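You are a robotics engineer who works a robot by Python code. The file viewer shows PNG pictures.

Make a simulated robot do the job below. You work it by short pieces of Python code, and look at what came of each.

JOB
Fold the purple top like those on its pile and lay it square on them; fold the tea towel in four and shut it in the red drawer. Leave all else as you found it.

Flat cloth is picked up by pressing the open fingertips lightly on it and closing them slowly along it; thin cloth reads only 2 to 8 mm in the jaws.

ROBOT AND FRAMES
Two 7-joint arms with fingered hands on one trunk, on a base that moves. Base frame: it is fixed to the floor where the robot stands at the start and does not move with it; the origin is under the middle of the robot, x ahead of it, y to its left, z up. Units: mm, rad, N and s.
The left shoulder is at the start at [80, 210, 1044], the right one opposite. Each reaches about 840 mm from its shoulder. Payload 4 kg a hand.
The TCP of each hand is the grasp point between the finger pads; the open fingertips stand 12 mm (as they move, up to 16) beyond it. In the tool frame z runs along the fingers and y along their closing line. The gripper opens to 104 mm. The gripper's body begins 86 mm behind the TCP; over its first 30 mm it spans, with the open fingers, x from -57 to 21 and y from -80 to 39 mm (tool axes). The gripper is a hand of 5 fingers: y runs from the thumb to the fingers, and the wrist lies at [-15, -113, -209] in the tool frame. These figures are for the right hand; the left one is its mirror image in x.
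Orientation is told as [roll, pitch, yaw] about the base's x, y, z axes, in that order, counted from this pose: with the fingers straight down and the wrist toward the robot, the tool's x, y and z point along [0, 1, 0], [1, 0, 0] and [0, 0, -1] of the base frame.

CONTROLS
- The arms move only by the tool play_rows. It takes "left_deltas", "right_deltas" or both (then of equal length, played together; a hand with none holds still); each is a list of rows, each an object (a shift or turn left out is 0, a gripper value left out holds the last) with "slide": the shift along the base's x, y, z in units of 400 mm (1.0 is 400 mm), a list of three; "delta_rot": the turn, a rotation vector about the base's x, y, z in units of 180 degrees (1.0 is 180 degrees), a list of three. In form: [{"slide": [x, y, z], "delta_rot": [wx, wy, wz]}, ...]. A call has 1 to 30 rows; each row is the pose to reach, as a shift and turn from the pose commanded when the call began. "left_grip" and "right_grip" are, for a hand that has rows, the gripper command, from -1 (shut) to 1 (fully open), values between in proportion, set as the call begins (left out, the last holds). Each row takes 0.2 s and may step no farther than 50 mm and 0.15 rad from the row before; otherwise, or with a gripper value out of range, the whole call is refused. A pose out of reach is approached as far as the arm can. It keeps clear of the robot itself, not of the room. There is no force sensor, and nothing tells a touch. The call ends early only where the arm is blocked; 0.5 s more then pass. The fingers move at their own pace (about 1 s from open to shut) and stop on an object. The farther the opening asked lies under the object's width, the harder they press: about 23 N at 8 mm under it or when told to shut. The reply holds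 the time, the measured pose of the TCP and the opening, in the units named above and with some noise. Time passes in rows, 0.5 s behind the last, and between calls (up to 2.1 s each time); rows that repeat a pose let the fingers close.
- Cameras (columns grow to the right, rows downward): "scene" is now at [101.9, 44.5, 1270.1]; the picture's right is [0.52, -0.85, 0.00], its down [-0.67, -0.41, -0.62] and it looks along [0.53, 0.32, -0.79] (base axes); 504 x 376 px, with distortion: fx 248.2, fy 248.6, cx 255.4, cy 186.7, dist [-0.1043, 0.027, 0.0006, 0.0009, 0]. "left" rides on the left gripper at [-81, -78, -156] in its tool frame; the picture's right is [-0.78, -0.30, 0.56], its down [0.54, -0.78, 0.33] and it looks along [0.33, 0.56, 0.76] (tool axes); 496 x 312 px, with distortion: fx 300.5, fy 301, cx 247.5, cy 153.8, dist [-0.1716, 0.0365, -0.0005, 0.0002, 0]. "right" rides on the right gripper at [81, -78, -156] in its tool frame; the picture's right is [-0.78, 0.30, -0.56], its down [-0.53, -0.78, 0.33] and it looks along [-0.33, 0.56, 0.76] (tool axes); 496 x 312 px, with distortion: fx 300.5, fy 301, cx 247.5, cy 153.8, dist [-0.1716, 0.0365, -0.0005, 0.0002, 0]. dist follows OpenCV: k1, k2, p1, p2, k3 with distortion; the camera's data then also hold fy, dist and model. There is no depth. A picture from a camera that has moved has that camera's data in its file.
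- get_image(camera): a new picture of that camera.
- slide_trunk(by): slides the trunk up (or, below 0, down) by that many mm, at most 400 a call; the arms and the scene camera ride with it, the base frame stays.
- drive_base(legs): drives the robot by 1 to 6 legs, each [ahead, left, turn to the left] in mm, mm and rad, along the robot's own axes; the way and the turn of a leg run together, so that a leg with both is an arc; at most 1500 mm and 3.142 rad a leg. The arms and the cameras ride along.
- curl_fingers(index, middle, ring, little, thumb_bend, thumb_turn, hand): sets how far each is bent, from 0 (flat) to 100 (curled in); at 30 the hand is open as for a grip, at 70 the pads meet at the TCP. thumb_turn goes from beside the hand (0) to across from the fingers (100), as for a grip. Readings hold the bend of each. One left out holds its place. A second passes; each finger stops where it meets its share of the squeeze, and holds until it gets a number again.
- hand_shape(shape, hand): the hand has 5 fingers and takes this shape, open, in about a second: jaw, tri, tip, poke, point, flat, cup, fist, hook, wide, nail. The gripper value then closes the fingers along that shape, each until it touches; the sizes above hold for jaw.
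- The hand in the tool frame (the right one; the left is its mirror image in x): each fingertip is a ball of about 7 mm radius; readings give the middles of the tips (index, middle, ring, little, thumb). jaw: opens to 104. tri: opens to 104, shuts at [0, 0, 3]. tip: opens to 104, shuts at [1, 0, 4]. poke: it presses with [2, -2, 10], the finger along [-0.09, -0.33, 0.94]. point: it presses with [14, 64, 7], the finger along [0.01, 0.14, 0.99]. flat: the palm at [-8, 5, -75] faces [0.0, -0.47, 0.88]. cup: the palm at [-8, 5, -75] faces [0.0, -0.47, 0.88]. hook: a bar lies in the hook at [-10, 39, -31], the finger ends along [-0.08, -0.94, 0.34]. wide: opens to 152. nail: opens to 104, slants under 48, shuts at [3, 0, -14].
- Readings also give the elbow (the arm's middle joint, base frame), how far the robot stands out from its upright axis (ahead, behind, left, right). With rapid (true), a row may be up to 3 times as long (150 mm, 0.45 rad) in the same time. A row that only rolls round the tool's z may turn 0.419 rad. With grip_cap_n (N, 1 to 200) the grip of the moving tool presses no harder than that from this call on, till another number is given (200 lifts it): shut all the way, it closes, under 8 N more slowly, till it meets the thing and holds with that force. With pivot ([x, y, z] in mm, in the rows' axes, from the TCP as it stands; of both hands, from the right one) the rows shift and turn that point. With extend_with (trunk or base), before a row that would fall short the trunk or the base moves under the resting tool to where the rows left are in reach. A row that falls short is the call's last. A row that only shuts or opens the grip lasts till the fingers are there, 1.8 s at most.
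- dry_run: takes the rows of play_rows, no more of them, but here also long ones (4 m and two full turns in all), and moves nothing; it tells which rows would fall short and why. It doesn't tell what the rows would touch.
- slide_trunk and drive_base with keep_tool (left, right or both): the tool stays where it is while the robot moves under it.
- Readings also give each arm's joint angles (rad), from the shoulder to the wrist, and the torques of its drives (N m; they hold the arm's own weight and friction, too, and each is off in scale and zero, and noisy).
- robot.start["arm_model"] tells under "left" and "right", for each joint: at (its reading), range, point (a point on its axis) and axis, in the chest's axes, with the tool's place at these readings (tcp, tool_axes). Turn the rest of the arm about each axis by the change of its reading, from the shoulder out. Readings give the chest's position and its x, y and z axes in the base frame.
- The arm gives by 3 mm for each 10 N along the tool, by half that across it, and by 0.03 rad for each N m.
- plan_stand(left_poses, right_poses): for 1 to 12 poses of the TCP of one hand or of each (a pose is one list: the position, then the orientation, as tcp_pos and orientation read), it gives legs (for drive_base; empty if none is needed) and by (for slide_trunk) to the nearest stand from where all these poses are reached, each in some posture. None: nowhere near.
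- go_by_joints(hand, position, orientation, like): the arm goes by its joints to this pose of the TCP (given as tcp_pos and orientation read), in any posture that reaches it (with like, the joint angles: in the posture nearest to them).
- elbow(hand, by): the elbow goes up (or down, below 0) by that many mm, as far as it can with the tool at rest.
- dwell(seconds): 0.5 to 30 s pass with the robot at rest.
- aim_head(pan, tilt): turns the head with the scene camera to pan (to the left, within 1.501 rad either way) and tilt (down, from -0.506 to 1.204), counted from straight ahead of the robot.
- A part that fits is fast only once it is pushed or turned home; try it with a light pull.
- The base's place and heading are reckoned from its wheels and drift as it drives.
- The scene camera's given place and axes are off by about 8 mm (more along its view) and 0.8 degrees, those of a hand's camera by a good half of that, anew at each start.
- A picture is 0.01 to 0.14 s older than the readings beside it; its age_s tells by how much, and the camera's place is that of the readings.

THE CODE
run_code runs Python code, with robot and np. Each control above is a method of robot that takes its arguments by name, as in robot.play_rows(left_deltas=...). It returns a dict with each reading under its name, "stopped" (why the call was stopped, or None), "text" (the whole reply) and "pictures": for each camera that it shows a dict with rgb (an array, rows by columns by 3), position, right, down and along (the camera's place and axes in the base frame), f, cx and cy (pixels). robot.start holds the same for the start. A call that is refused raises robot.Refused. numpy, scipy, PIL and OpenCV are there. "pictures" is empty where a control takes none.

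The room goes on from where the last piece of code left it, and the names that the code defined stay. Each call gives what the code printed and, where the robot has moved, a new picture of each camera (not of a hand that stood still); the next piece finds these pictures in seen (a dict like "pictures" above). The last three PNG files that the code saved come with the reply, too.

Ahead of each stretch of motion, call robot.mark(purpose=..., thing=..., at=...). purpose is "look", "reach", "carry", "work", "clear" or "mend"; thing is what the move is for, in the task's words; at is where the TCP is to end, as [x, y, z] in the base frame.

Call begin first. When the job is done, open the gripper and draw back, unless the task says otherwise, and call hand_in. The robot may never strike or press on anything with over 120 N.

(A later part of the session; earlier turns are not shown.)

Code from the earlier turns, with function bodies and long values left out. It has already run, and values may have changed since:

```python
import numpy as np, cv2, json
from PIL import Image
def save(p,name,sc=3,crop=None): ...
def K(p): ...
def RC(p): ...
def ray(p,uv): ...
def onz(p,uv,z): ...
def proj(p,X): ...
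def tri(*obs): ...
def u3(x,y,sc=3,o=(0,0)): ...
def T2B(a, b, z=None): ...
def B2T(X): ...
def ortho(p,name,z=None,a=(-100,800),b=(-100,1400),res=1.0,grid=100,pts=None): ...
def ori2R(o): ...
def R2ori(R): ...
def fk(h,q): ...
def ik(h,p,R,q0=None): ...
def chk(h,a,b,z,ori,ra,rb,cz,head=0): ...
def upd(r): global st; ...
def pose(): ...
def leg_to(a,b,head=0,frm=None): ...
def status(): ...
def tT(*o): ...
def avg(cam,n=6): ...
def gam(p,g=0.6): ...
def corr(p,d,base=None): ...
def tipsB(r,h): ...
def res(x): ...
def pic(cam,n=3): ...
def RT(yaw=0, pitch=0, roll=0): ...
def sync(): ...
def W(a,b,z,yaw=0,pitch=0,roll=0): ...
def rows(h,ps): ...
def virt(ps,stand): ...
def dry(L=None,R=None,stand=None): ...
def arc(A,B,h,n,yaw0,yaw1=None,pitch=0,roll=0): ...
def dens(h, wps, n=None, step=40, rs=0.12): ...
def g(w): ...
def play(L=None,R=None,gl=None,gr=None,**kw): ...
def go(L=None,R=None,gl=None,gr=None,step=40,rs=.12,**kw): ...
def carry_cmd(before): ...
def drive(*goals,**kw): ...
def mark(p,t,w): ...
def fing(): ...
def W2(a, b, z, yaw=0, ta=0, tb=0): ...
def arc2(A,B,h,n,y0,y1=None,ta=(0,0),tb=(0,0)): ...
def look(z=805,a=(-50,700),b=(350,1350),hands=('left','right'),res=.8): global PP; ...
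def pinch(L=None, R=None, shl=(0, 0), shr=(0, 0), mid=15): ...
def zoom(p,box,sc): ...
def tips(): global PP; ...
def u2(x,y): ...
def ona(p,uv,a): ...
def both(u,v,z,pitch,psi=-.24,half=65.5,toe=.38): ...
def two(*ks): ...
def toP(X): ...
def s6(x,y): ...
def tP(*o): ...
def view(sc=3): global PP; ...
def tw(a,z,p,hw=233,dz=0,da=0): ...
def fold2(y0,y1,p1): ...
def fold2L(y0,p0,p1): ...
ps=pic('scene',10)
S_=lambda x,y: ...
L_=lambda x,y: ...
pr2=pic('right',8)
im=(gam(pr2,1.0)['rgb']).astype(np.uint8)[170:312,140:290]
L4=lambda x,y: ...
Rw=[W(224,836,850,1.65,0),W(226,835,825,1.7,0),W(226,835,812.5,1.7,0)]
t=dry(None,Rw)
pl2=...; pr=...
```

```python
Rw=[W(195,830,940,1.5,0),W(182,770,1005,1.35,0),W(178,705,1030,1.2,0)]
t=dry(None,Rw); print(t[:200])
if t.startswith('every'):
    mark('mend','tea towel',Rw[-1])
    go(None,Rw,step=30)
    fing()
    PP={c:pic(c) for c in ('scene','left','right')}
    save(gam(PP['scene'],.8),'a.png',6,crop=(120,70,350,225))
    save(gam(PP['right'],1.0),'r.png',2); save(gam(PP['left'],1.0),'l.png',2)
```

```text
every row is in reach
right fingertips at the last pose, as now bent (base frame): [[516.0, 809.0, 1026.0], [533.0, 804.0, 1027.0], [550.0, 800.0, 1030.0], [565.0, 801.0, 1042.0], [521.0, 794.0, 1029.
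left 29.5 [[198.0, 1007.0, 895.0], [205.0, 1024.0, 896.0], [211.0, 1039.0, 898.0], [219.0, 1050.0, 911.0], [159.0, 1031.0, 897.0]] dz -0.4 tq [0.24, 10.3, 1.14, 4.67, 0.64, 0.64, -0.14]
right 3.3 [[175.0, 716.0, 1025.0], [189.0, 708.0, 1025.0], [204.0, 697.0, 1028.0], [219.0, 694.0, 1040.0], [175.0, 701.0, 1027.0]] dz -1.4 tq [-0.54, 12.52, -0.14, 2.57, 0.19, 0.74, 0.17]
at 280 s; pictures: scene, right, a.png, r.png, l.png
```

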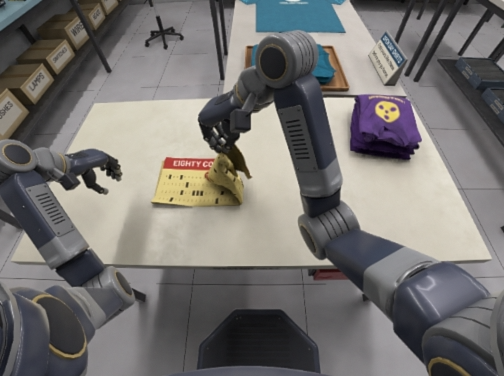

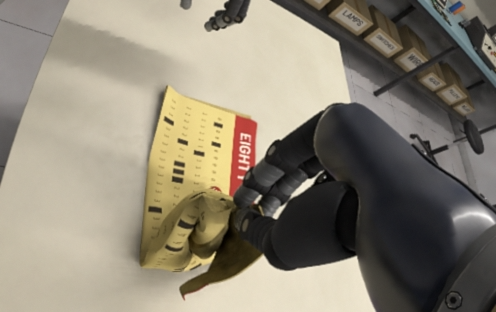

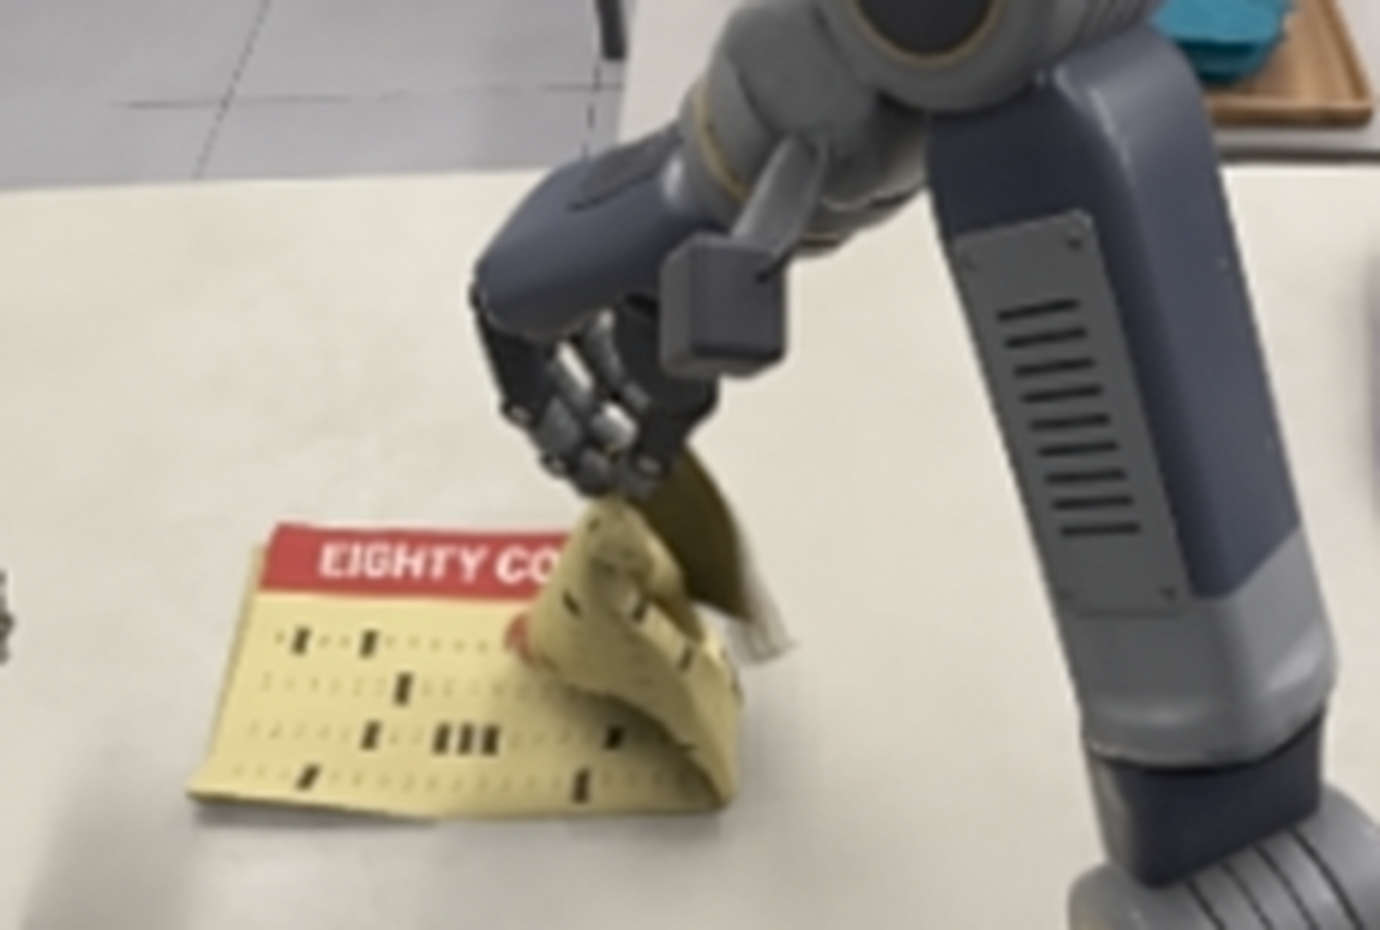

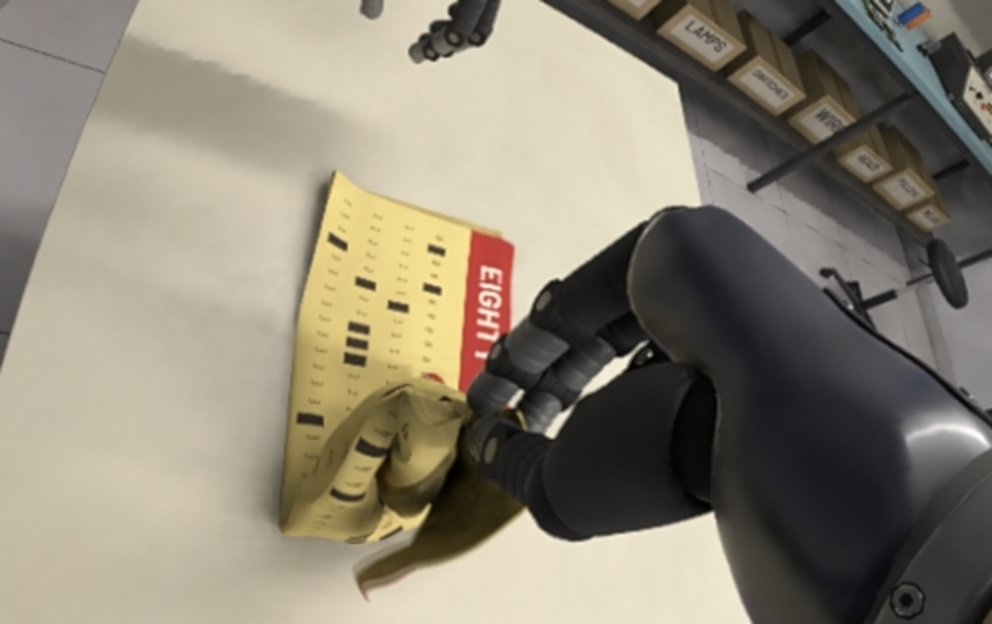

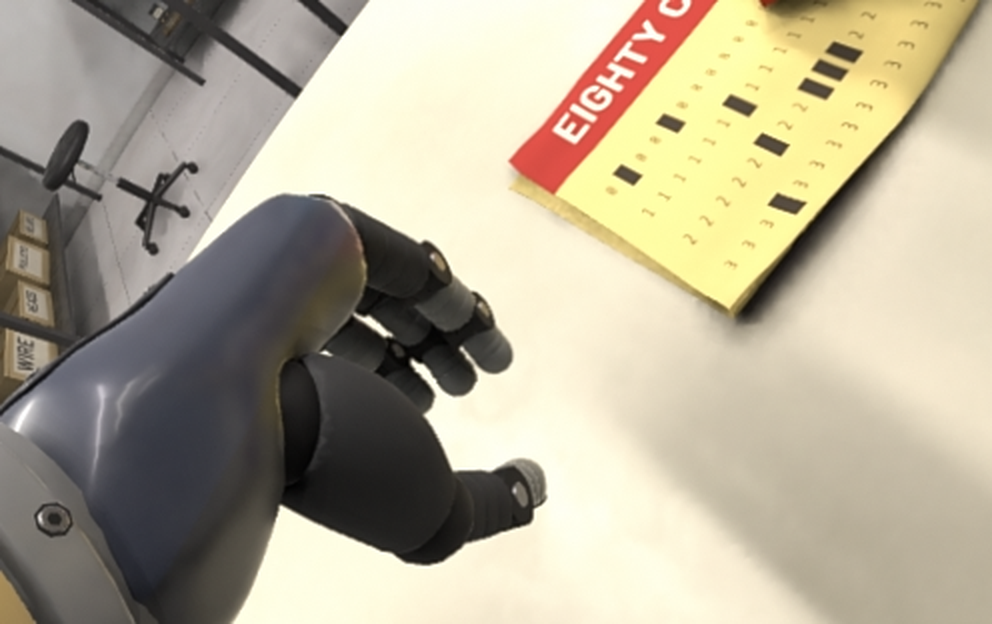

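```python
Lw=[W(186,960,870,-.3,0),W(187,926,830,-.25,0),W(187,924,808,-.25,0)]
Rw=[W(178,670,1030,1.0,0),W(178,635,1025,.8,0),W(178,620,1020,.7,0)]
t=dry(Lw,Rw); print(t[:200])
if t.startswith('every'):
    mark('mend','tea towel',Lw[-1])
    a_=dens('left',Lw[:2],step=30); 
    go(Lw,Rw,gl=28,step=22)
    fing()
    pinch(L=True,shl=(10,-2),mid=14)
    go([W(197,924,825,-.25,0),W(195,926,860,-.25,0)],step=16)
    fing()
    PP={c:pic(c) for c in ('scene','left','right')}
    save(gam(PP['scene'],.8),'a.png',6,crop=(120,70,350,225))
    save(gam(PP['right'],1.0),'r.png',2); save(gam(PP['left'],1.0),'l.png',2)
```

```text
every row is in reach
left fingertips at the last pose, as now bent (base frame): [[490.0, 1007.0, 804.0], [489.0, 1024.0, 804.0], [489.0, 1041.0, 807.0], [490.0, 1055.0, 820.0], [445.0, 1011.0, 805.0
left 28.4 [[207.0, 915.0, 811.0], [212.0, 932.0, 810.0], [215.0, 948.0, 812.0], [223.0, 959.0, 825.0], [168.0, 932.0, 810.0]] dz 5.3 tq [-0.67, 3.36, -0.07, 2.59, 0.0, -0.38, -0.13]
right 3.3 [[181.0, 630.0, 1016.0], [189.0, 616.0, 1018.0], [197.0, 599.0, 1020.0], [209.0, 590.0, 1032.0], [174.0, 617.0, 1019.0]] dz 0.1 tq [0.4, 10.37, -0.27, 2.21, 0.09, 0.89, 0.09]
left 0.2 [[199.0, 921.0, 856.0], [204.0, 937.0, 857.0], [206.0, 954.0, 860.0], [211.0, 968.0, 872.0], [191.0, 929.0, 857.0]] dz 0.0 tq [0.25, 8.34, 1.02, 5.23, 0.52, 0.72, -0.11]
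right 3.3 [[181.0, 631.0, 1016.0], [189.0, 617.0, 1017.0], [198.0, 600.0, 1019.0], [209.0, 590.0, 1031.0], [174.0, 617.0, 1018.0]] dz -0.8 tq [-0.23, 9.81, -0.4, 2.18, -0.03, 0.87, 0.23]
at 286 s; pictures: scene, right, left, a.png, r.png, l.png
```

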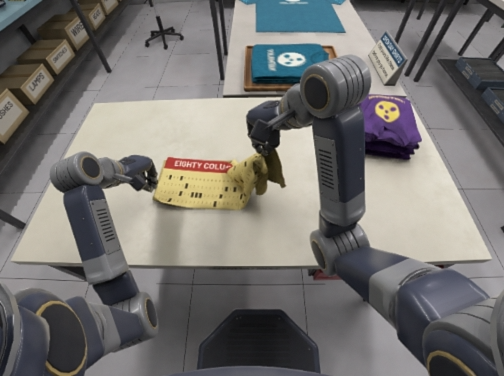

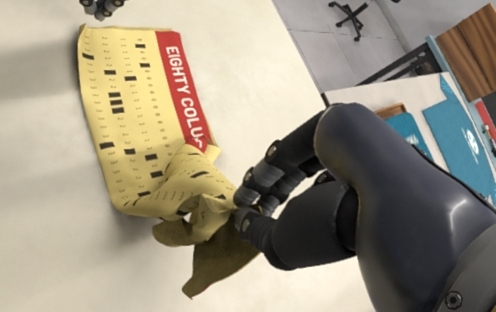

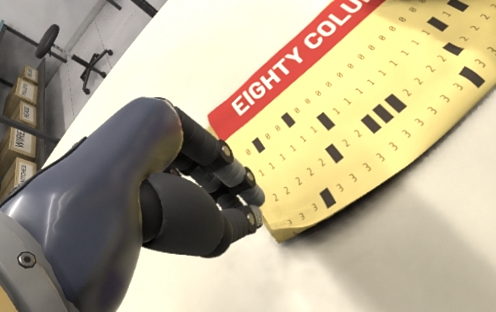

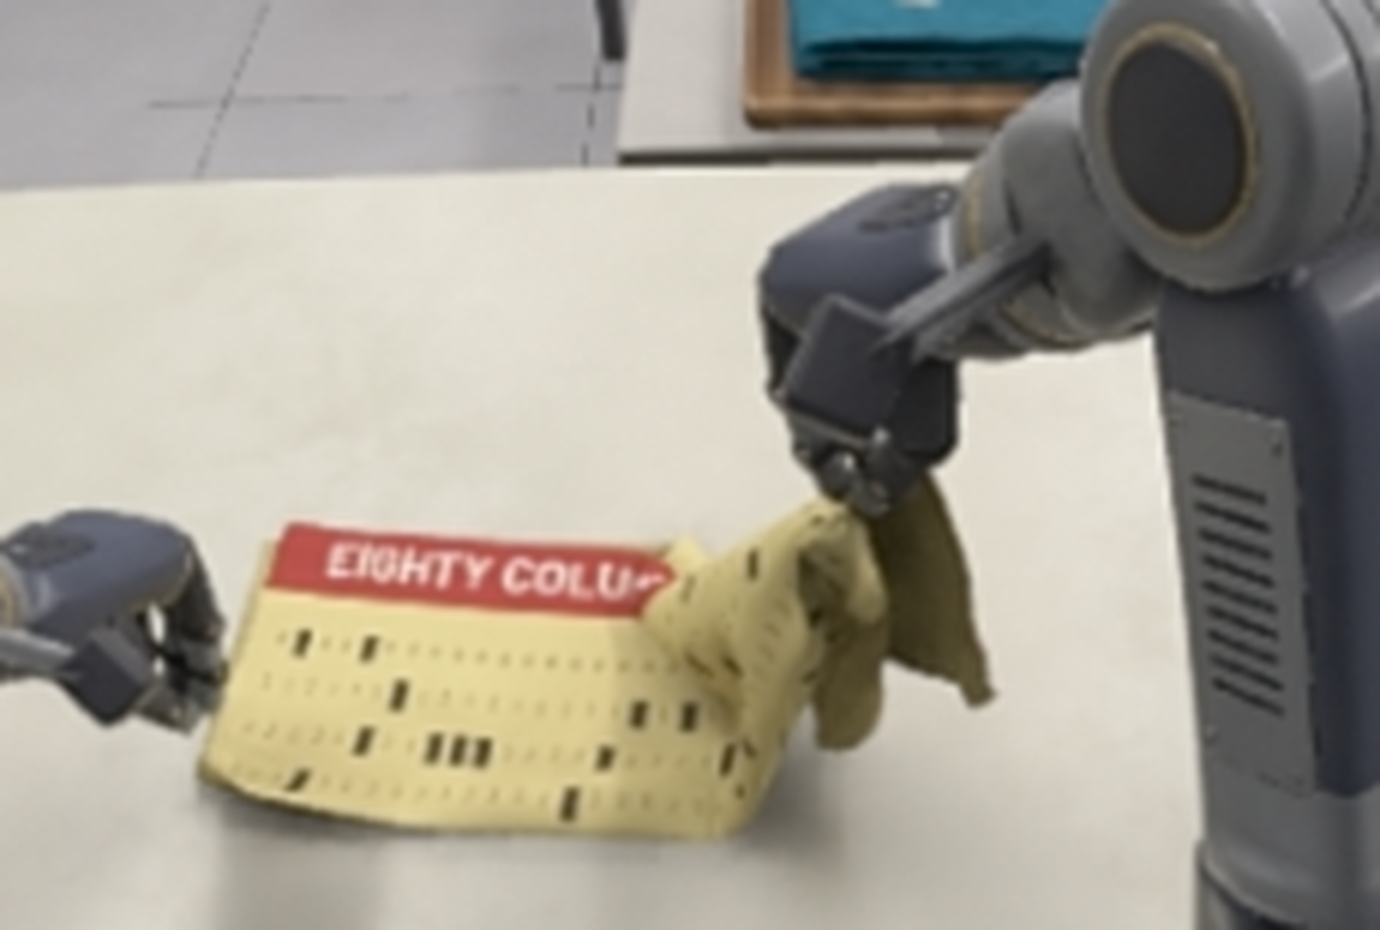

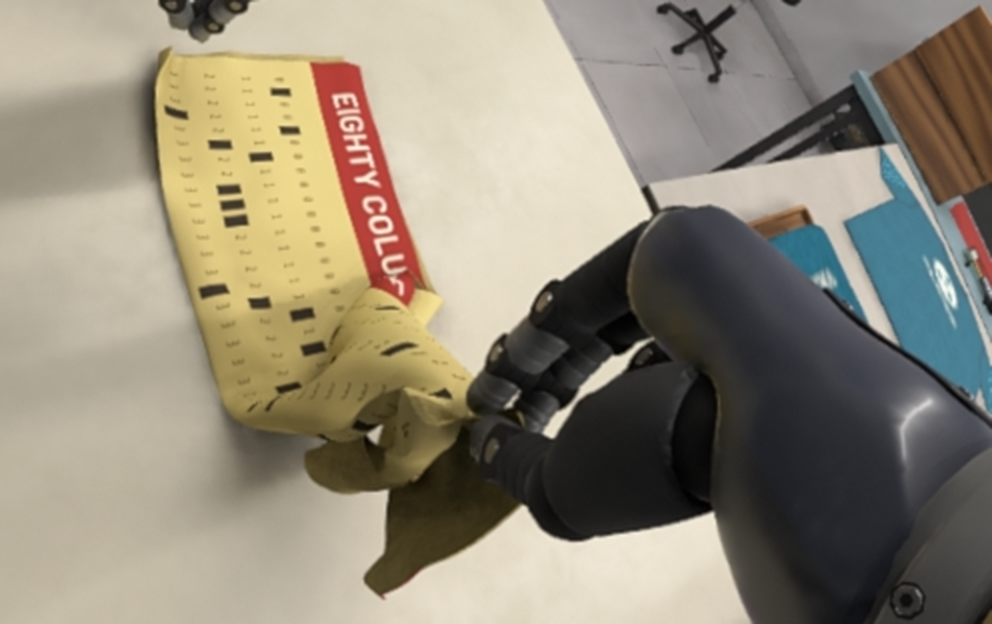

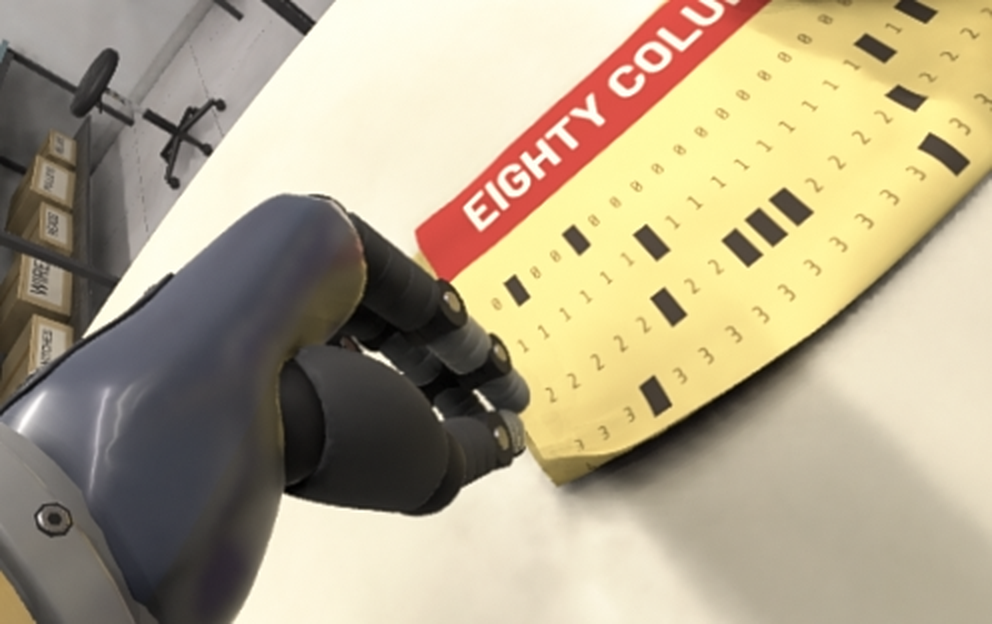

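```python
print(tT((PP['left'],u2(558,487)),(PP['right'],u2(170,47))))
print(tT((PP['left'],u2(654,396)),(PP['right'],u2(176,113))))
print(tT((PP['left'],u2(668,306)),(PP['right'],u2(220,145))))
ortho(gam(PP['left'],1.1),'o.png',z=805,a=(130,360),b=(760,980),grid=25,res=.25);
```

```text
(array([186.3, 938.4, 814.1]), array([3.4, 3.4]))
(array([184.3, 888.9, 806.8]), array([1.7, 1.7]))
(array([208.7, 861.7, 803.4]), array([1.5, 1.5]))
at 286 s; pictures: o.png
```

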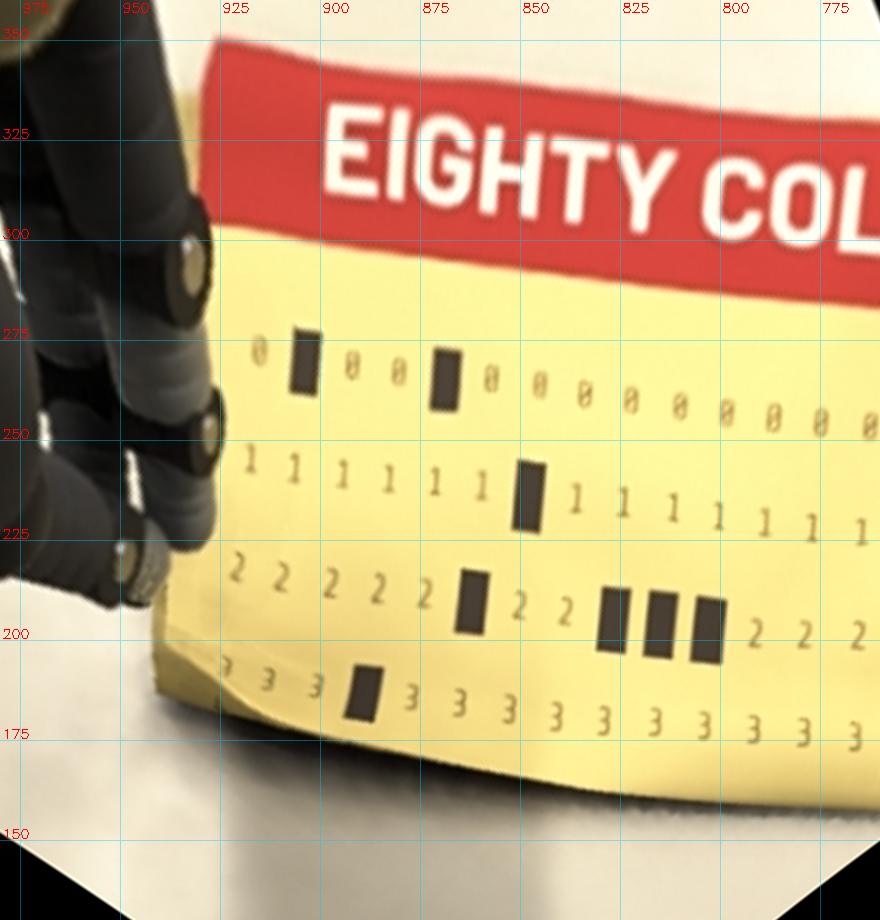

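```python
go([W(203,912,835,-.2,0),W(205,908,820,-.2,0),W(205,908,808,-.2,0)],gl=38,step=10)
fing()
pinch(L=True,shl=(8,-1),mid=16)
fing()
go([W(212,908,825,-.2,0),W(205,912,860,-.2,0)],step=16)
fing()
PP={c:pic(c) for c in ('scene','left','right')}
save(gam(PP['scene'],.8),'a.png',6,crop=(120,70,350,225))
save(gam(PP['right'],1.0),'r.png',2); save(gam(PP['left'],1.0),'l.png',2)
```

```text
left 37.4 [[229.0, 897.0, 810.0], [233.0, 914.0, 809.0], [236.0, 931.0, 814.0], [242.0, 945.0, 825.0], [179.0, 914.0, 810.0]] dz 5.4 tq [0.34, 3.21, 0.76, 2.97, -0.13, -0.32, -0.23]
right 3.3 [[181.0, 629.0, 1017.0], [189.0, 615.0, 1019.0], [197.0, 598.0, 1021.0], [209.0, 588.0, 1033.0], [173.0, 615.0, 1020.0]] dz 1.0 tq [-0.09, 9.52, -0.05, 1.67, -0.03, 0.98, 0.04]
left 16.0 [[224.0, 900.0, 810.0], [229.0, 915.0, 810.0], [229.0, 931.0, 811.0], [234.0, 945.0, 824.0], [207.0, 906.0, 812.0]] dz 4.0 tq [-0.07, 4.88, 0.6, 3.01, -0.12, 0.12, -0.16]
right 3.3 [[181.0, 630.0, 1016.0], [189.0, 616.0, 1017.0], [198.0, 599.0, 1020.0], [209.0, 589.0, 1032.0], [174.0, 616.0, 1018.0]] dz -0.3 tq [-0.06, 9.92, -0.21, 2.2, -0.01, 0.93, 0.17]
left 7.9 [[215.0, 903.0, 858.0], [218.0, 921.0, 857.0], [218.0, 938.0, 861.0], [223.0, 953.0, 873.0], [203.0, 911.0, 861.0]] dz 0.8 tq [-0.01, 7.76, 0.87, 5.48, 0.41, 0.76, -0.09]
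right 3.3 [[181.0, 630.0, 1016.0], [190.0, 617.0, 1017.0], [198.0, 600.0, 1019.0], [210.0, 590.0, 1031.0], [174.0, 617.0, 1018.0]] dz -0.5 tq [0.15, 9.9, -0.66, 2.25, 0.05, 0.87, 0.15]
at 291 s; pictures: scene, left, a.png, r.png, l.png
```

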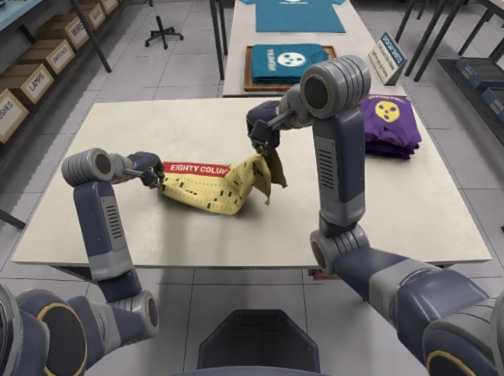

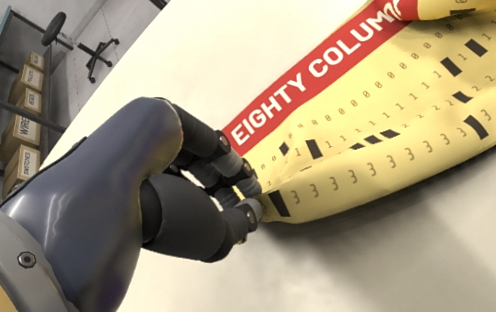

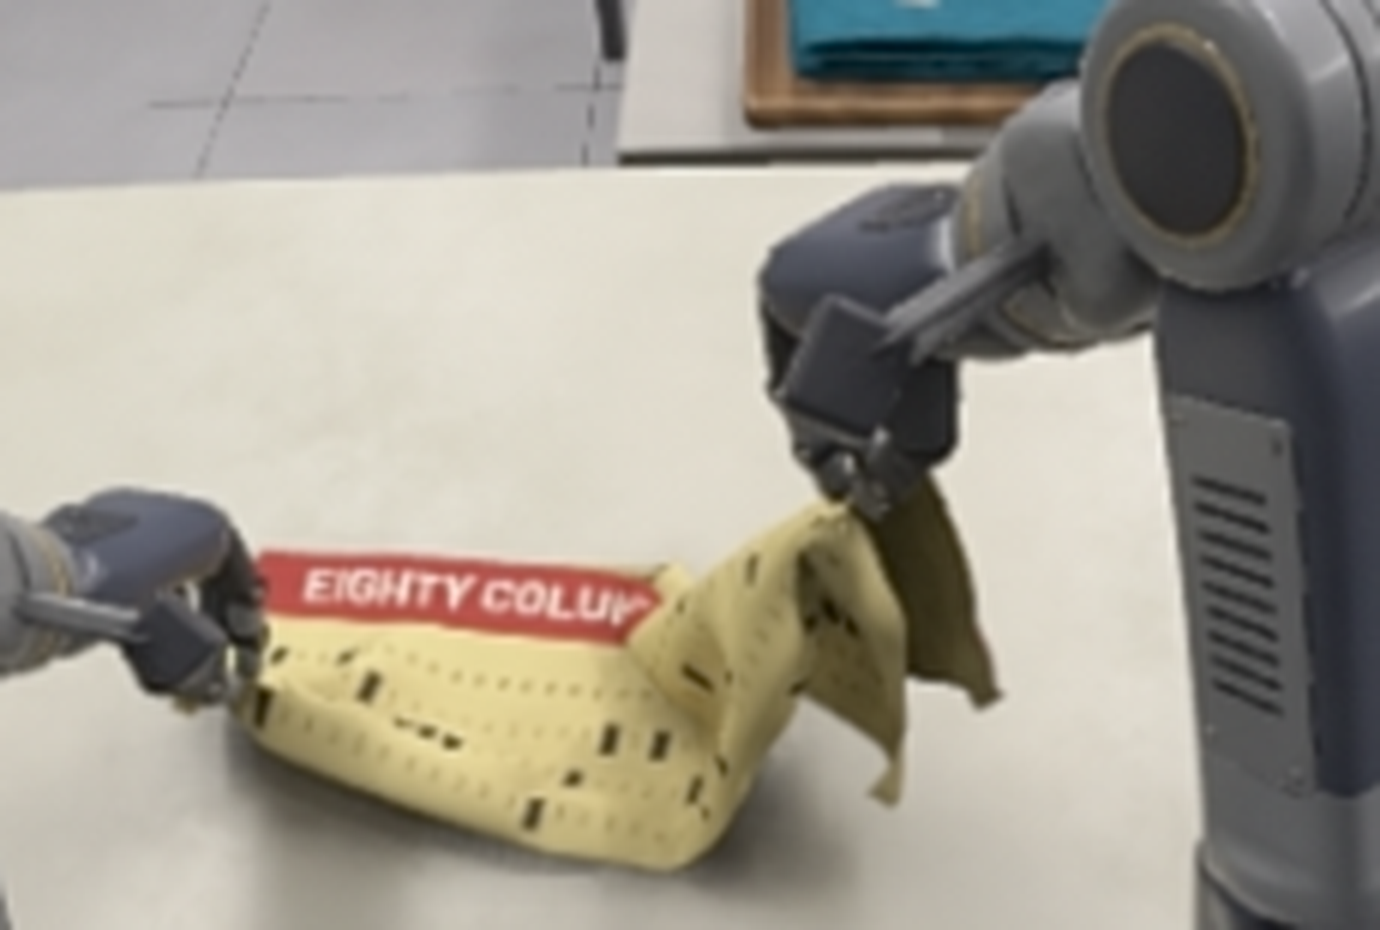

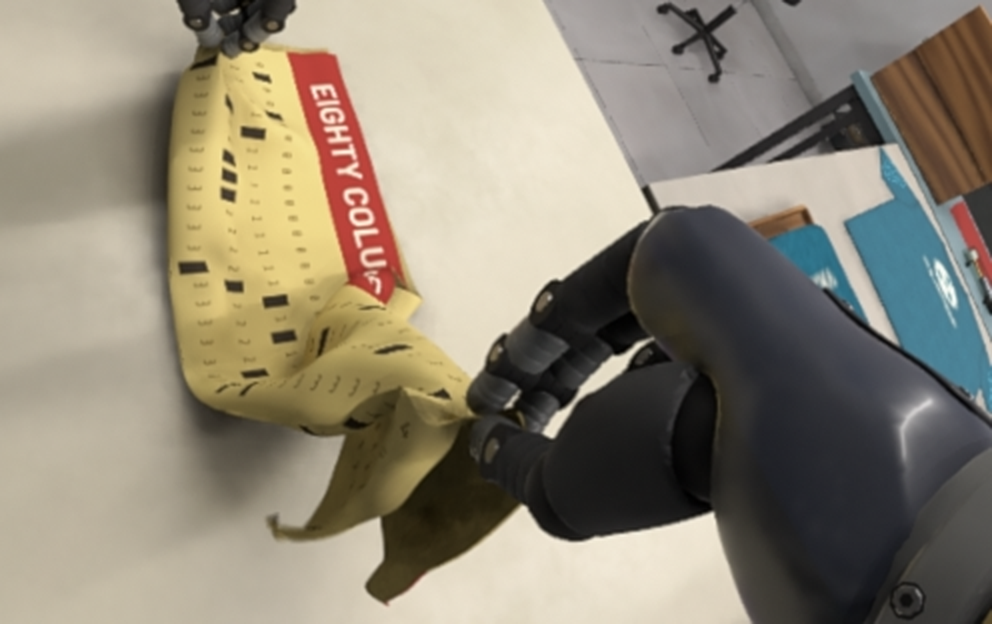

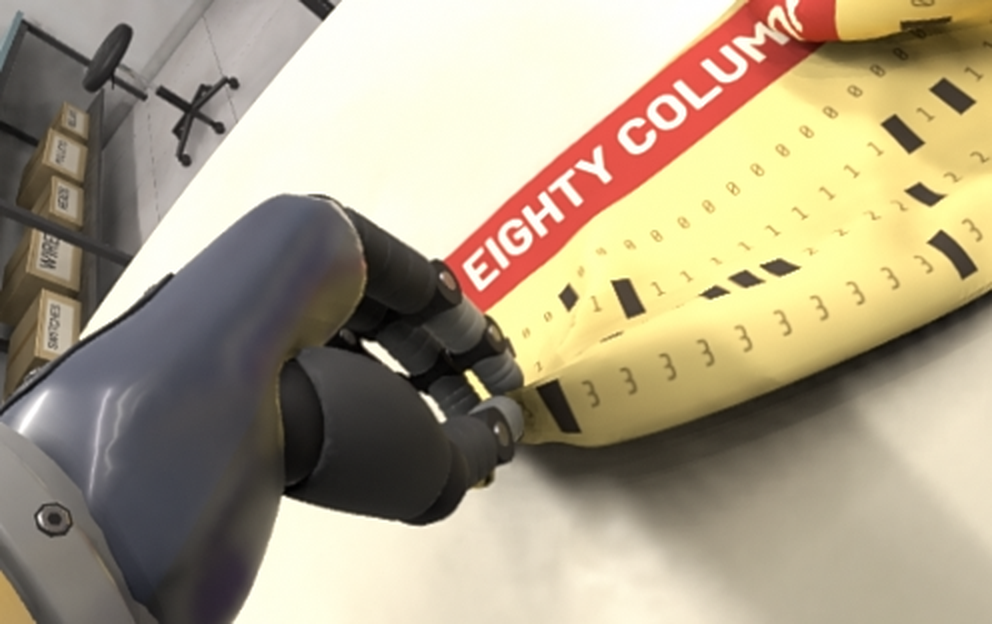

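```python
Lw=[W(210,914,940,-.2,0),W(225,915,1020,-.2,-.05)]
Rw=[W(200,540,1025,.75,0),W(225,475,1020,.8,-.05)]
t=dry(Lw,Rw); print(t[:200])
if t.startswith('every'):
    mark('mend','tea towel',Lw[-1])
    go(Lw,Rw,step=28)
    fing()
    PP={c:pic(c) for c in ('scene','left','right')}
    save(gam(PP['scene'],.7),'a.png',4,crop=(60,50,420,260))
    save(gam(PP['right'],.8),'r.png',2); save(gam(PP['left'],.8),'l.png',2)
```

```text
every row is in reach
left fingertips at the last pose, as now bent (base frame): [[518.0, 1009.0, 1017.0], [514.0, 1026.0, 1017.0], [510.0, 1042.0, 1020.0], [510.0, 1058.0, 1032.0], [504.0, 1013.0, 1
left 6.9 [[236.0, 909.0, 1018.0], [236.0, 926.0, 1018.0], [237.0, 942.0, 1020.0], [242.0, 957.0, 1032.0], [223.0, 916.0, 1020.0]] dz 0.2 tq [0.22, 10.68, 1.34, 3.68, 0.2, 1.02, -0.14]
right 3.3 [[229.0, 488.0, 1017.0], [239.0, 475.0, 1018.0], [249.0, 459.0, 1020.0], [261.0, 450.0, 1032.0], [223.0, 474.0, 1018.0]] dz -0.3 tq [-0.4, 10.71, 0.87, 2.9, 0.12, 0.79, 0.16]
at 294 s; pictures: scene, right, left, a.png, r.png, l.png
```

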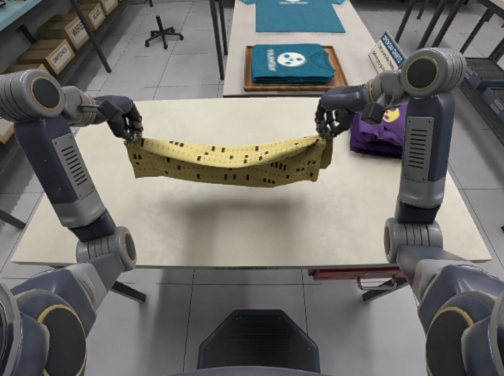

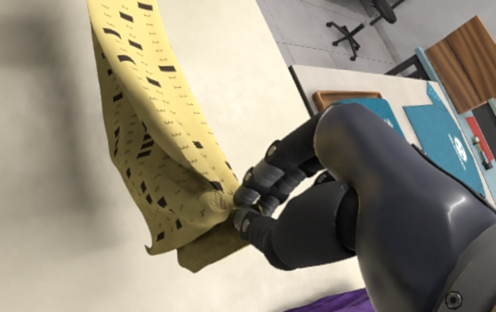

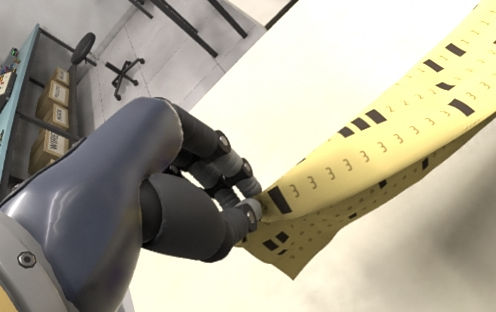

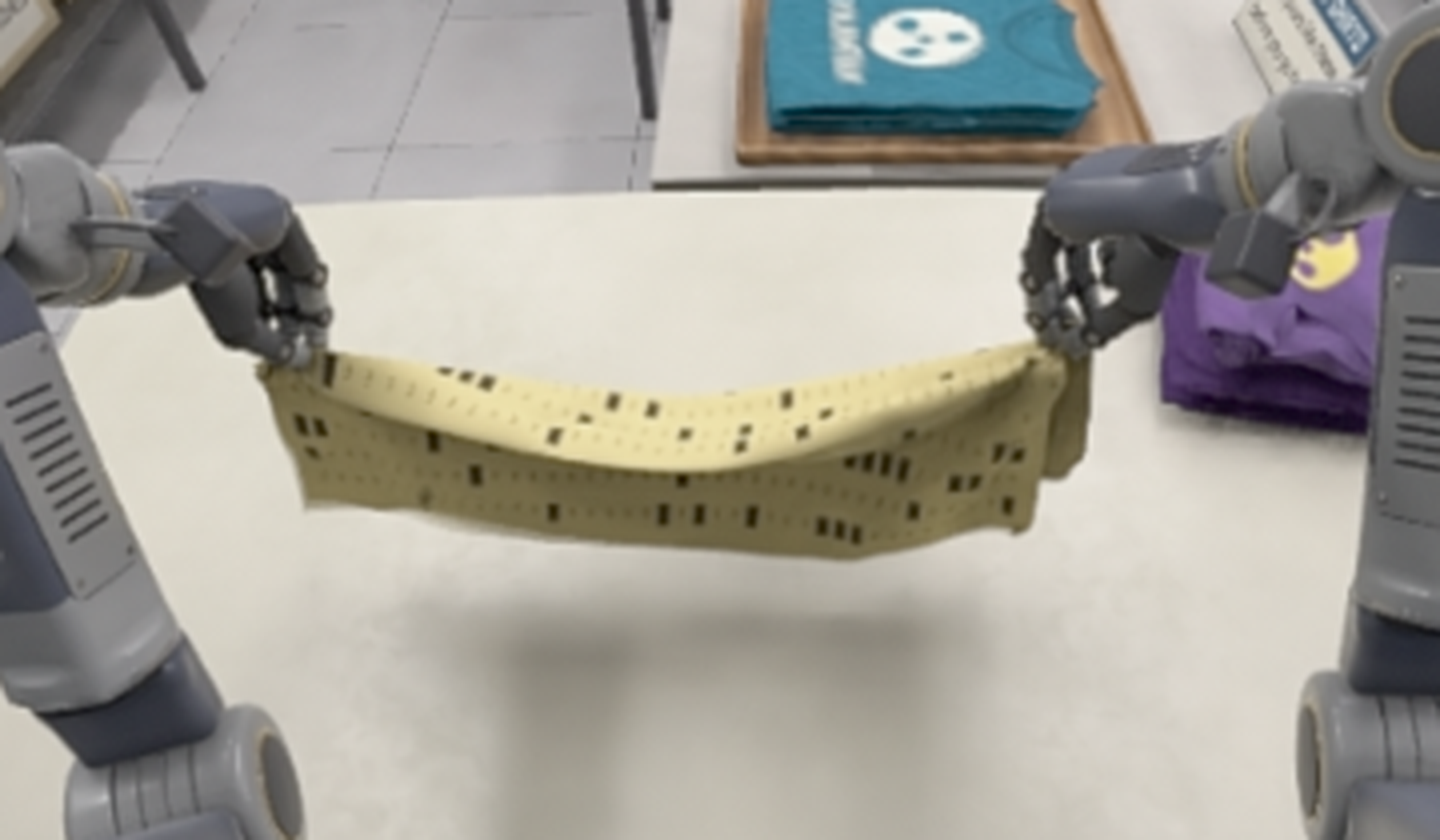

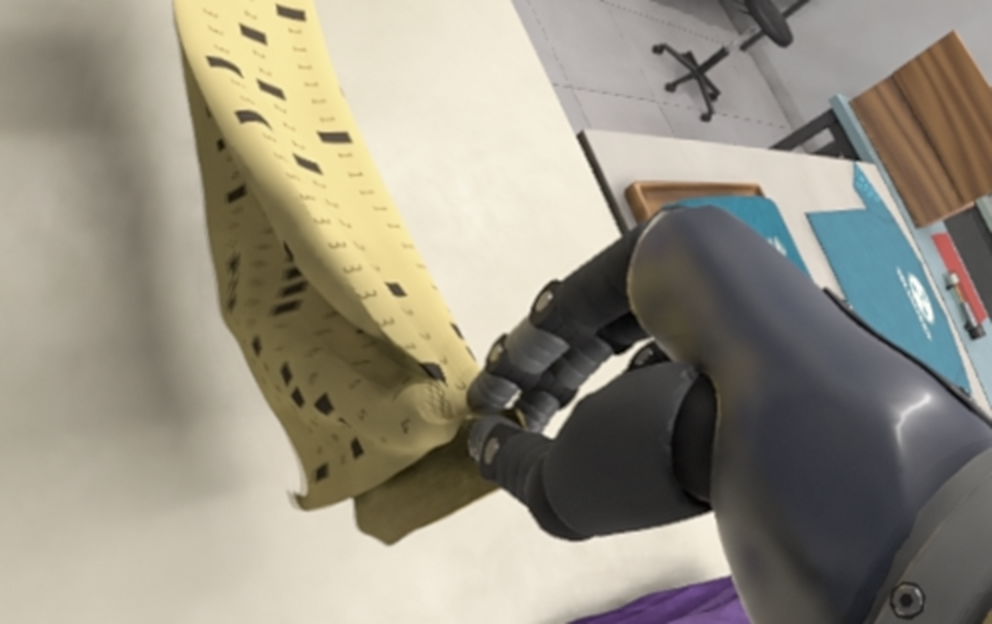

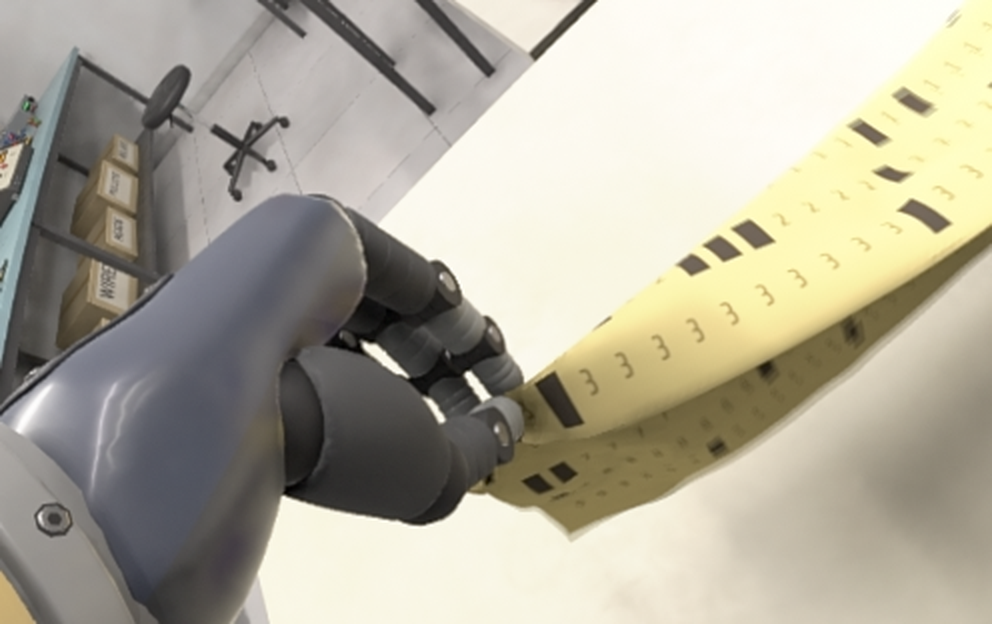

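```python
def fold3(a0,bl=945,br=440,pL=.35,pR=-.5):
    bc=(bl+br)/2; s=bl-22; e=br+38; L=[];R=[]
    for b,z,f in [(s,860,0),(s,808,0),(s-35,880,.1),(s-110,960,.3),(bc,990,.5),(e+100,950,.8),(e+25,875,1),(e,822,1)]:
        L.append(W(a0+22,b,z,-1.45,pL*f)); R.append(W(a0+152,b,z,1.45,pR*f))
    return L,R
for a0 in (60,100):
  for stand in [(-282,637,0,1184),(-282,690,0,1184),(-340,690,0,1184),(-340,660,0,1230)]:
    L,R=fold3(a0)
    L=[W(a0+22,930,900,-.6)]+L; R=[W(a0+152,700,950,1.2)]+R
    print(a0,stand,[l[:150] for l in dry(L,R,stand=stand).split('\n') if 'fingertips' not in l])
```

```text
60 (-282, 637, 0, 1184) ['every row is in reach']
60 (-282, 690, 0, 1184) ['every row is in reach']
60 (-340, 690, 0, 1184) ['every row is in reach']
60 (-340, 660, 0, 1230) ['right hand would fall short: row 2, 3, 4 (row 2: joint 4 at its end (1 is at the shoulder); short by 21.0 mm and 0.017 rad; another posture of the arm']
100 (-282, 637, 0, 1184) ['right hand would fall short: row 2, 3 (row 2: joint 4 at its end (1 is at the shoulder); short by 7.0 mm and 0.0 rad; another posture of the arm reach']
100 (-282, 690, 0, 1184) ['every row is in reach']
100 (-340, 690, 0, 1184) ['right hand would fall short: row 2, 3, 4 (row 2: joint 4 at its end (1 is at the shoulder); short by 31.0 mm and 0.035 rad; another posture of the arm']
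100 (-340, 660, 0, 1230) ['right hand would fall short: row 2, 3, 4 (row 2: joint 4 at its end (1 is at the shoulder); short by 67.0 mm and 0.07 rad; another posture of the arm ']
at 295 s; pictures: scene
```

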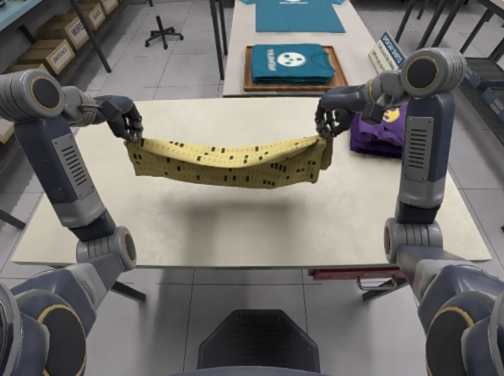

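```python
prof=[(285,1008),(250,965),(175,908),(112,852),(88,826)]
Lw=[W(a,893,z,-.2,0) for a,z in prof]; Rw=[W(a-4,436,z,.7,0) for a,z in prof]
Lw[0]=W(285,900,1008,-.2,0); Rw[0]=W(281,447,1008,.7,0)
t=dry(Lw,Rw); print(t[:300])
if t.startswith('every'):
    mark('mend','tea towel',Lw[-1])
    go(Lw,Rw,step=26)
    fing()
    PP={c:pic(c) for c in ('scene','left','right')}
    ortho(gam(PP['scene'],.75),'o.png',z=804,a=(-20,330),b=(340,980),grid=50,res=.5)
    save(gam(PP['right'],.8),'r.png',2); save(gam(PP['left'],.8),'l.png',2)
```

```text
every row is in reach
left fingertips at the last pose, as now bent (base frame): [[393.0, 949.0, 823.0], [389.0, 966.0, 823.0], [385.0, 981.0, 826.0], [386.0, 998.0, 838.0], [379.0, 953.0, 826.0]]
right fingertips at the last pose, as now bent (base frame): [[508.0, 525.0, 822.0], [520.0, 514.0, 82
left 6.8 [[100.0, 885.0, 823.0], [100.0, 902.0, 823.0], [100.0, 918.0, 826.0], [106.0, 933.0, 839.0], [87.0, 892.0, 826.0]] dz -0.1 tq [0.01, 3.03, 0.39, 5.74, 0.49, 0.7, -0.09]
right 3.3 [[87.0, 447.0, 821.0], [95.0, 434.0, 822.0], [103.0, 417.0, 825.0], [115.0, 407.0, 837.0], [79.0, 434.0, 823.0]] dz -1.3 tq [-0.46, 2.16, -1.22, 4.84, 0.56, 0.63, 0.16]
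at 299 s; pictures: scene, right, left, o.png, r.png, l.png
```

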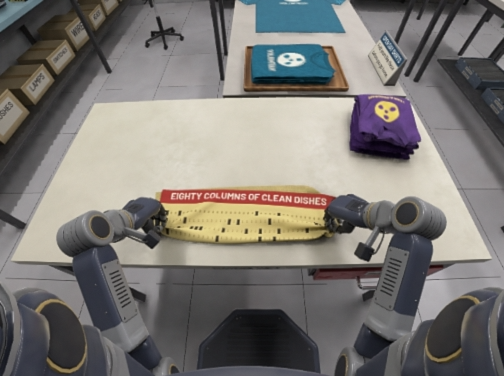

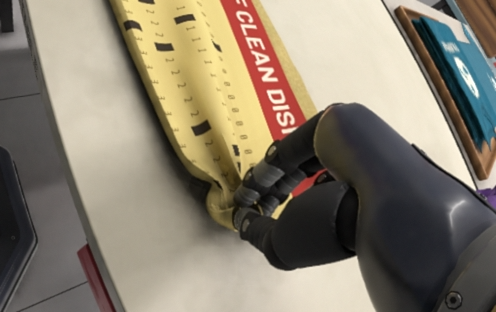

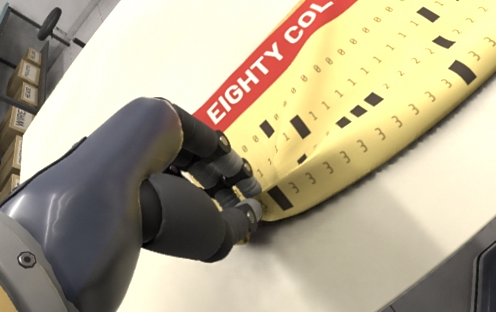

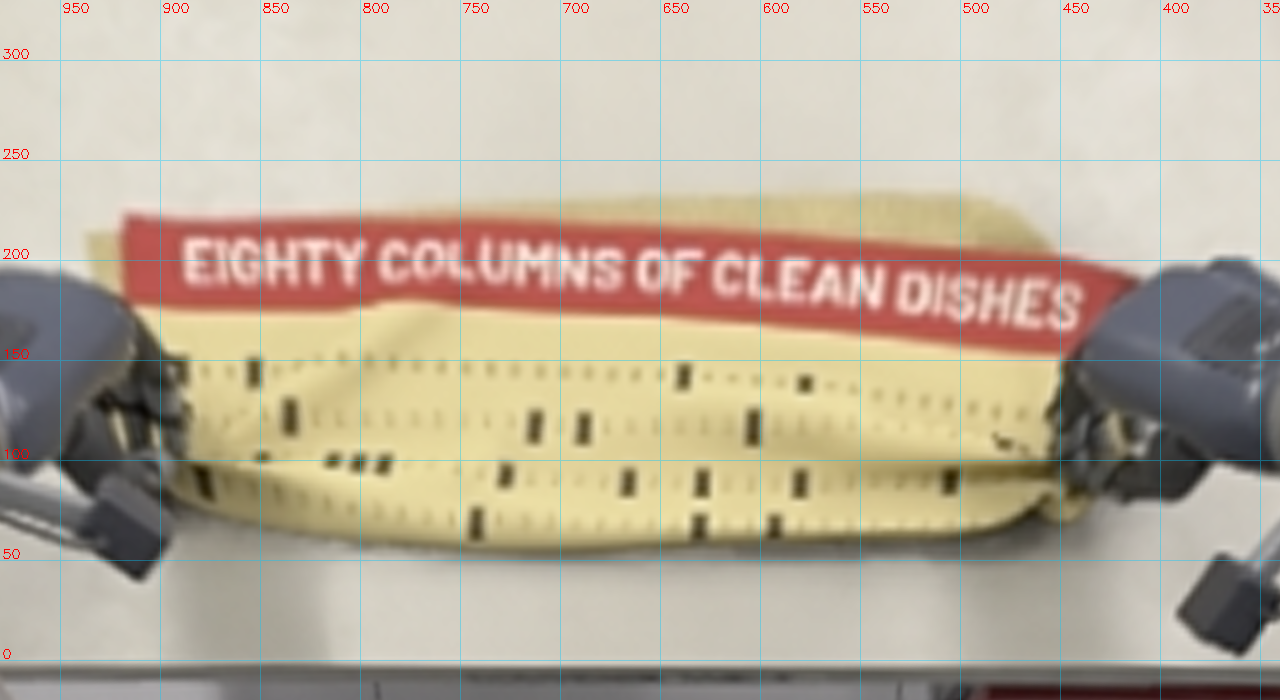

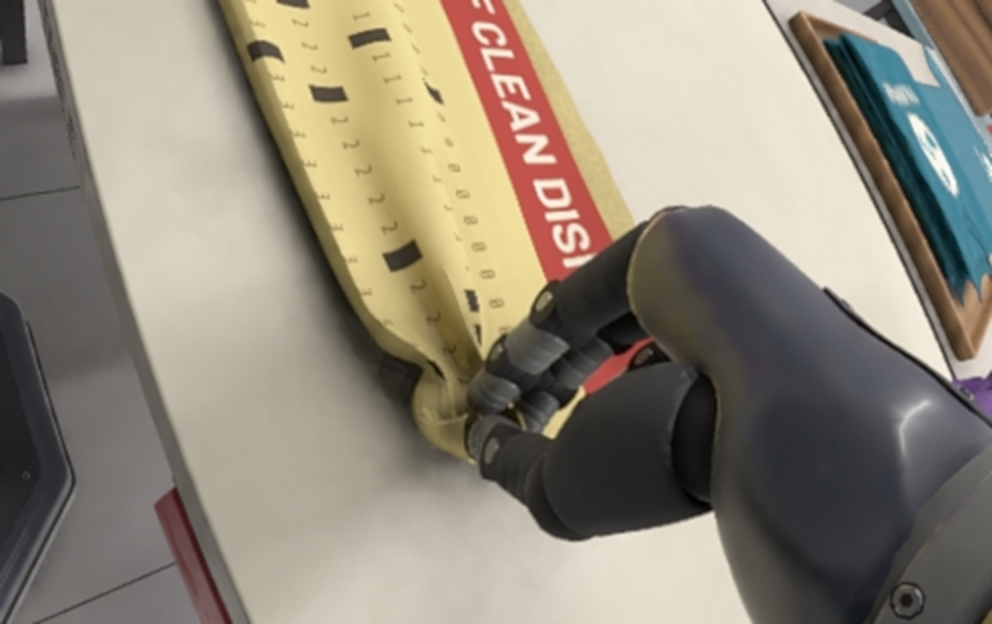

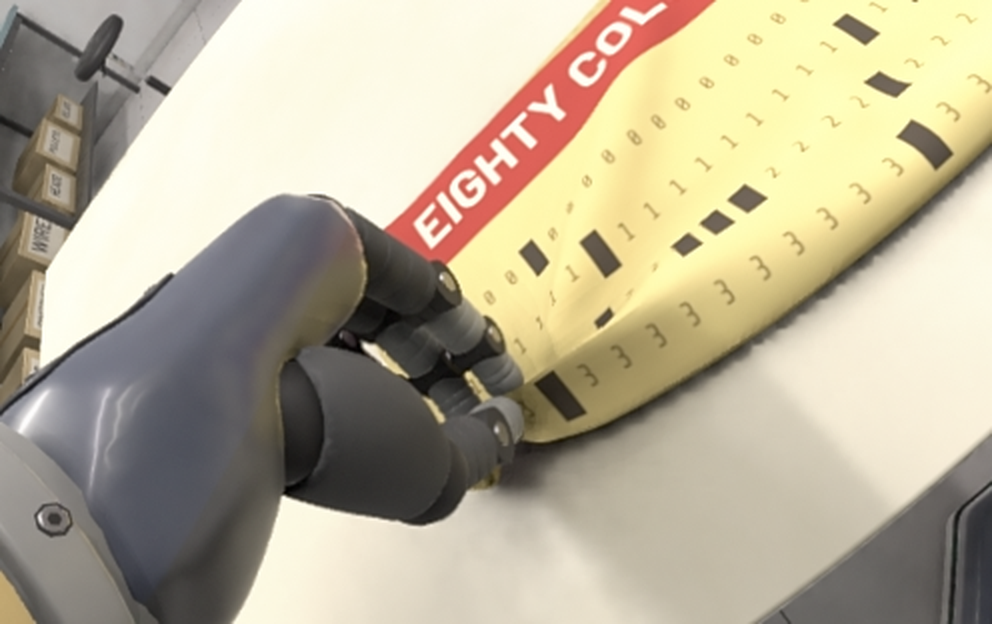

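```python
go([W(88,893,814,-.2,0)],[W(88,437,814,.6,0)],step=10)
mark('clear','tea towel',W(90,930,890))
play([W(88,893,814,-.2,0)]*2,[W(90,437,814,.6,0)]*2,gl=40,gr=36)
go([W(88,900,850,-.25,0),W(85,960,905,-.7,0)],[W(90,432,850,.6,0),W(110,390,910,.8,0)],step=30)
PP={c:pic(c) for c in ('scene','left','right')}
ortho(gam(PP['scene'],.75),'o.png',z=804,a=(-20,330),b=(340,980),grid=50,res=.5)
save(gam(PP['right'],.9),'r.png',2); save(gam(PP['left'],1),'l.png',2)
```

```text
at 303 s; pictures: scene, right, left, o.png, r.png, l.png
```

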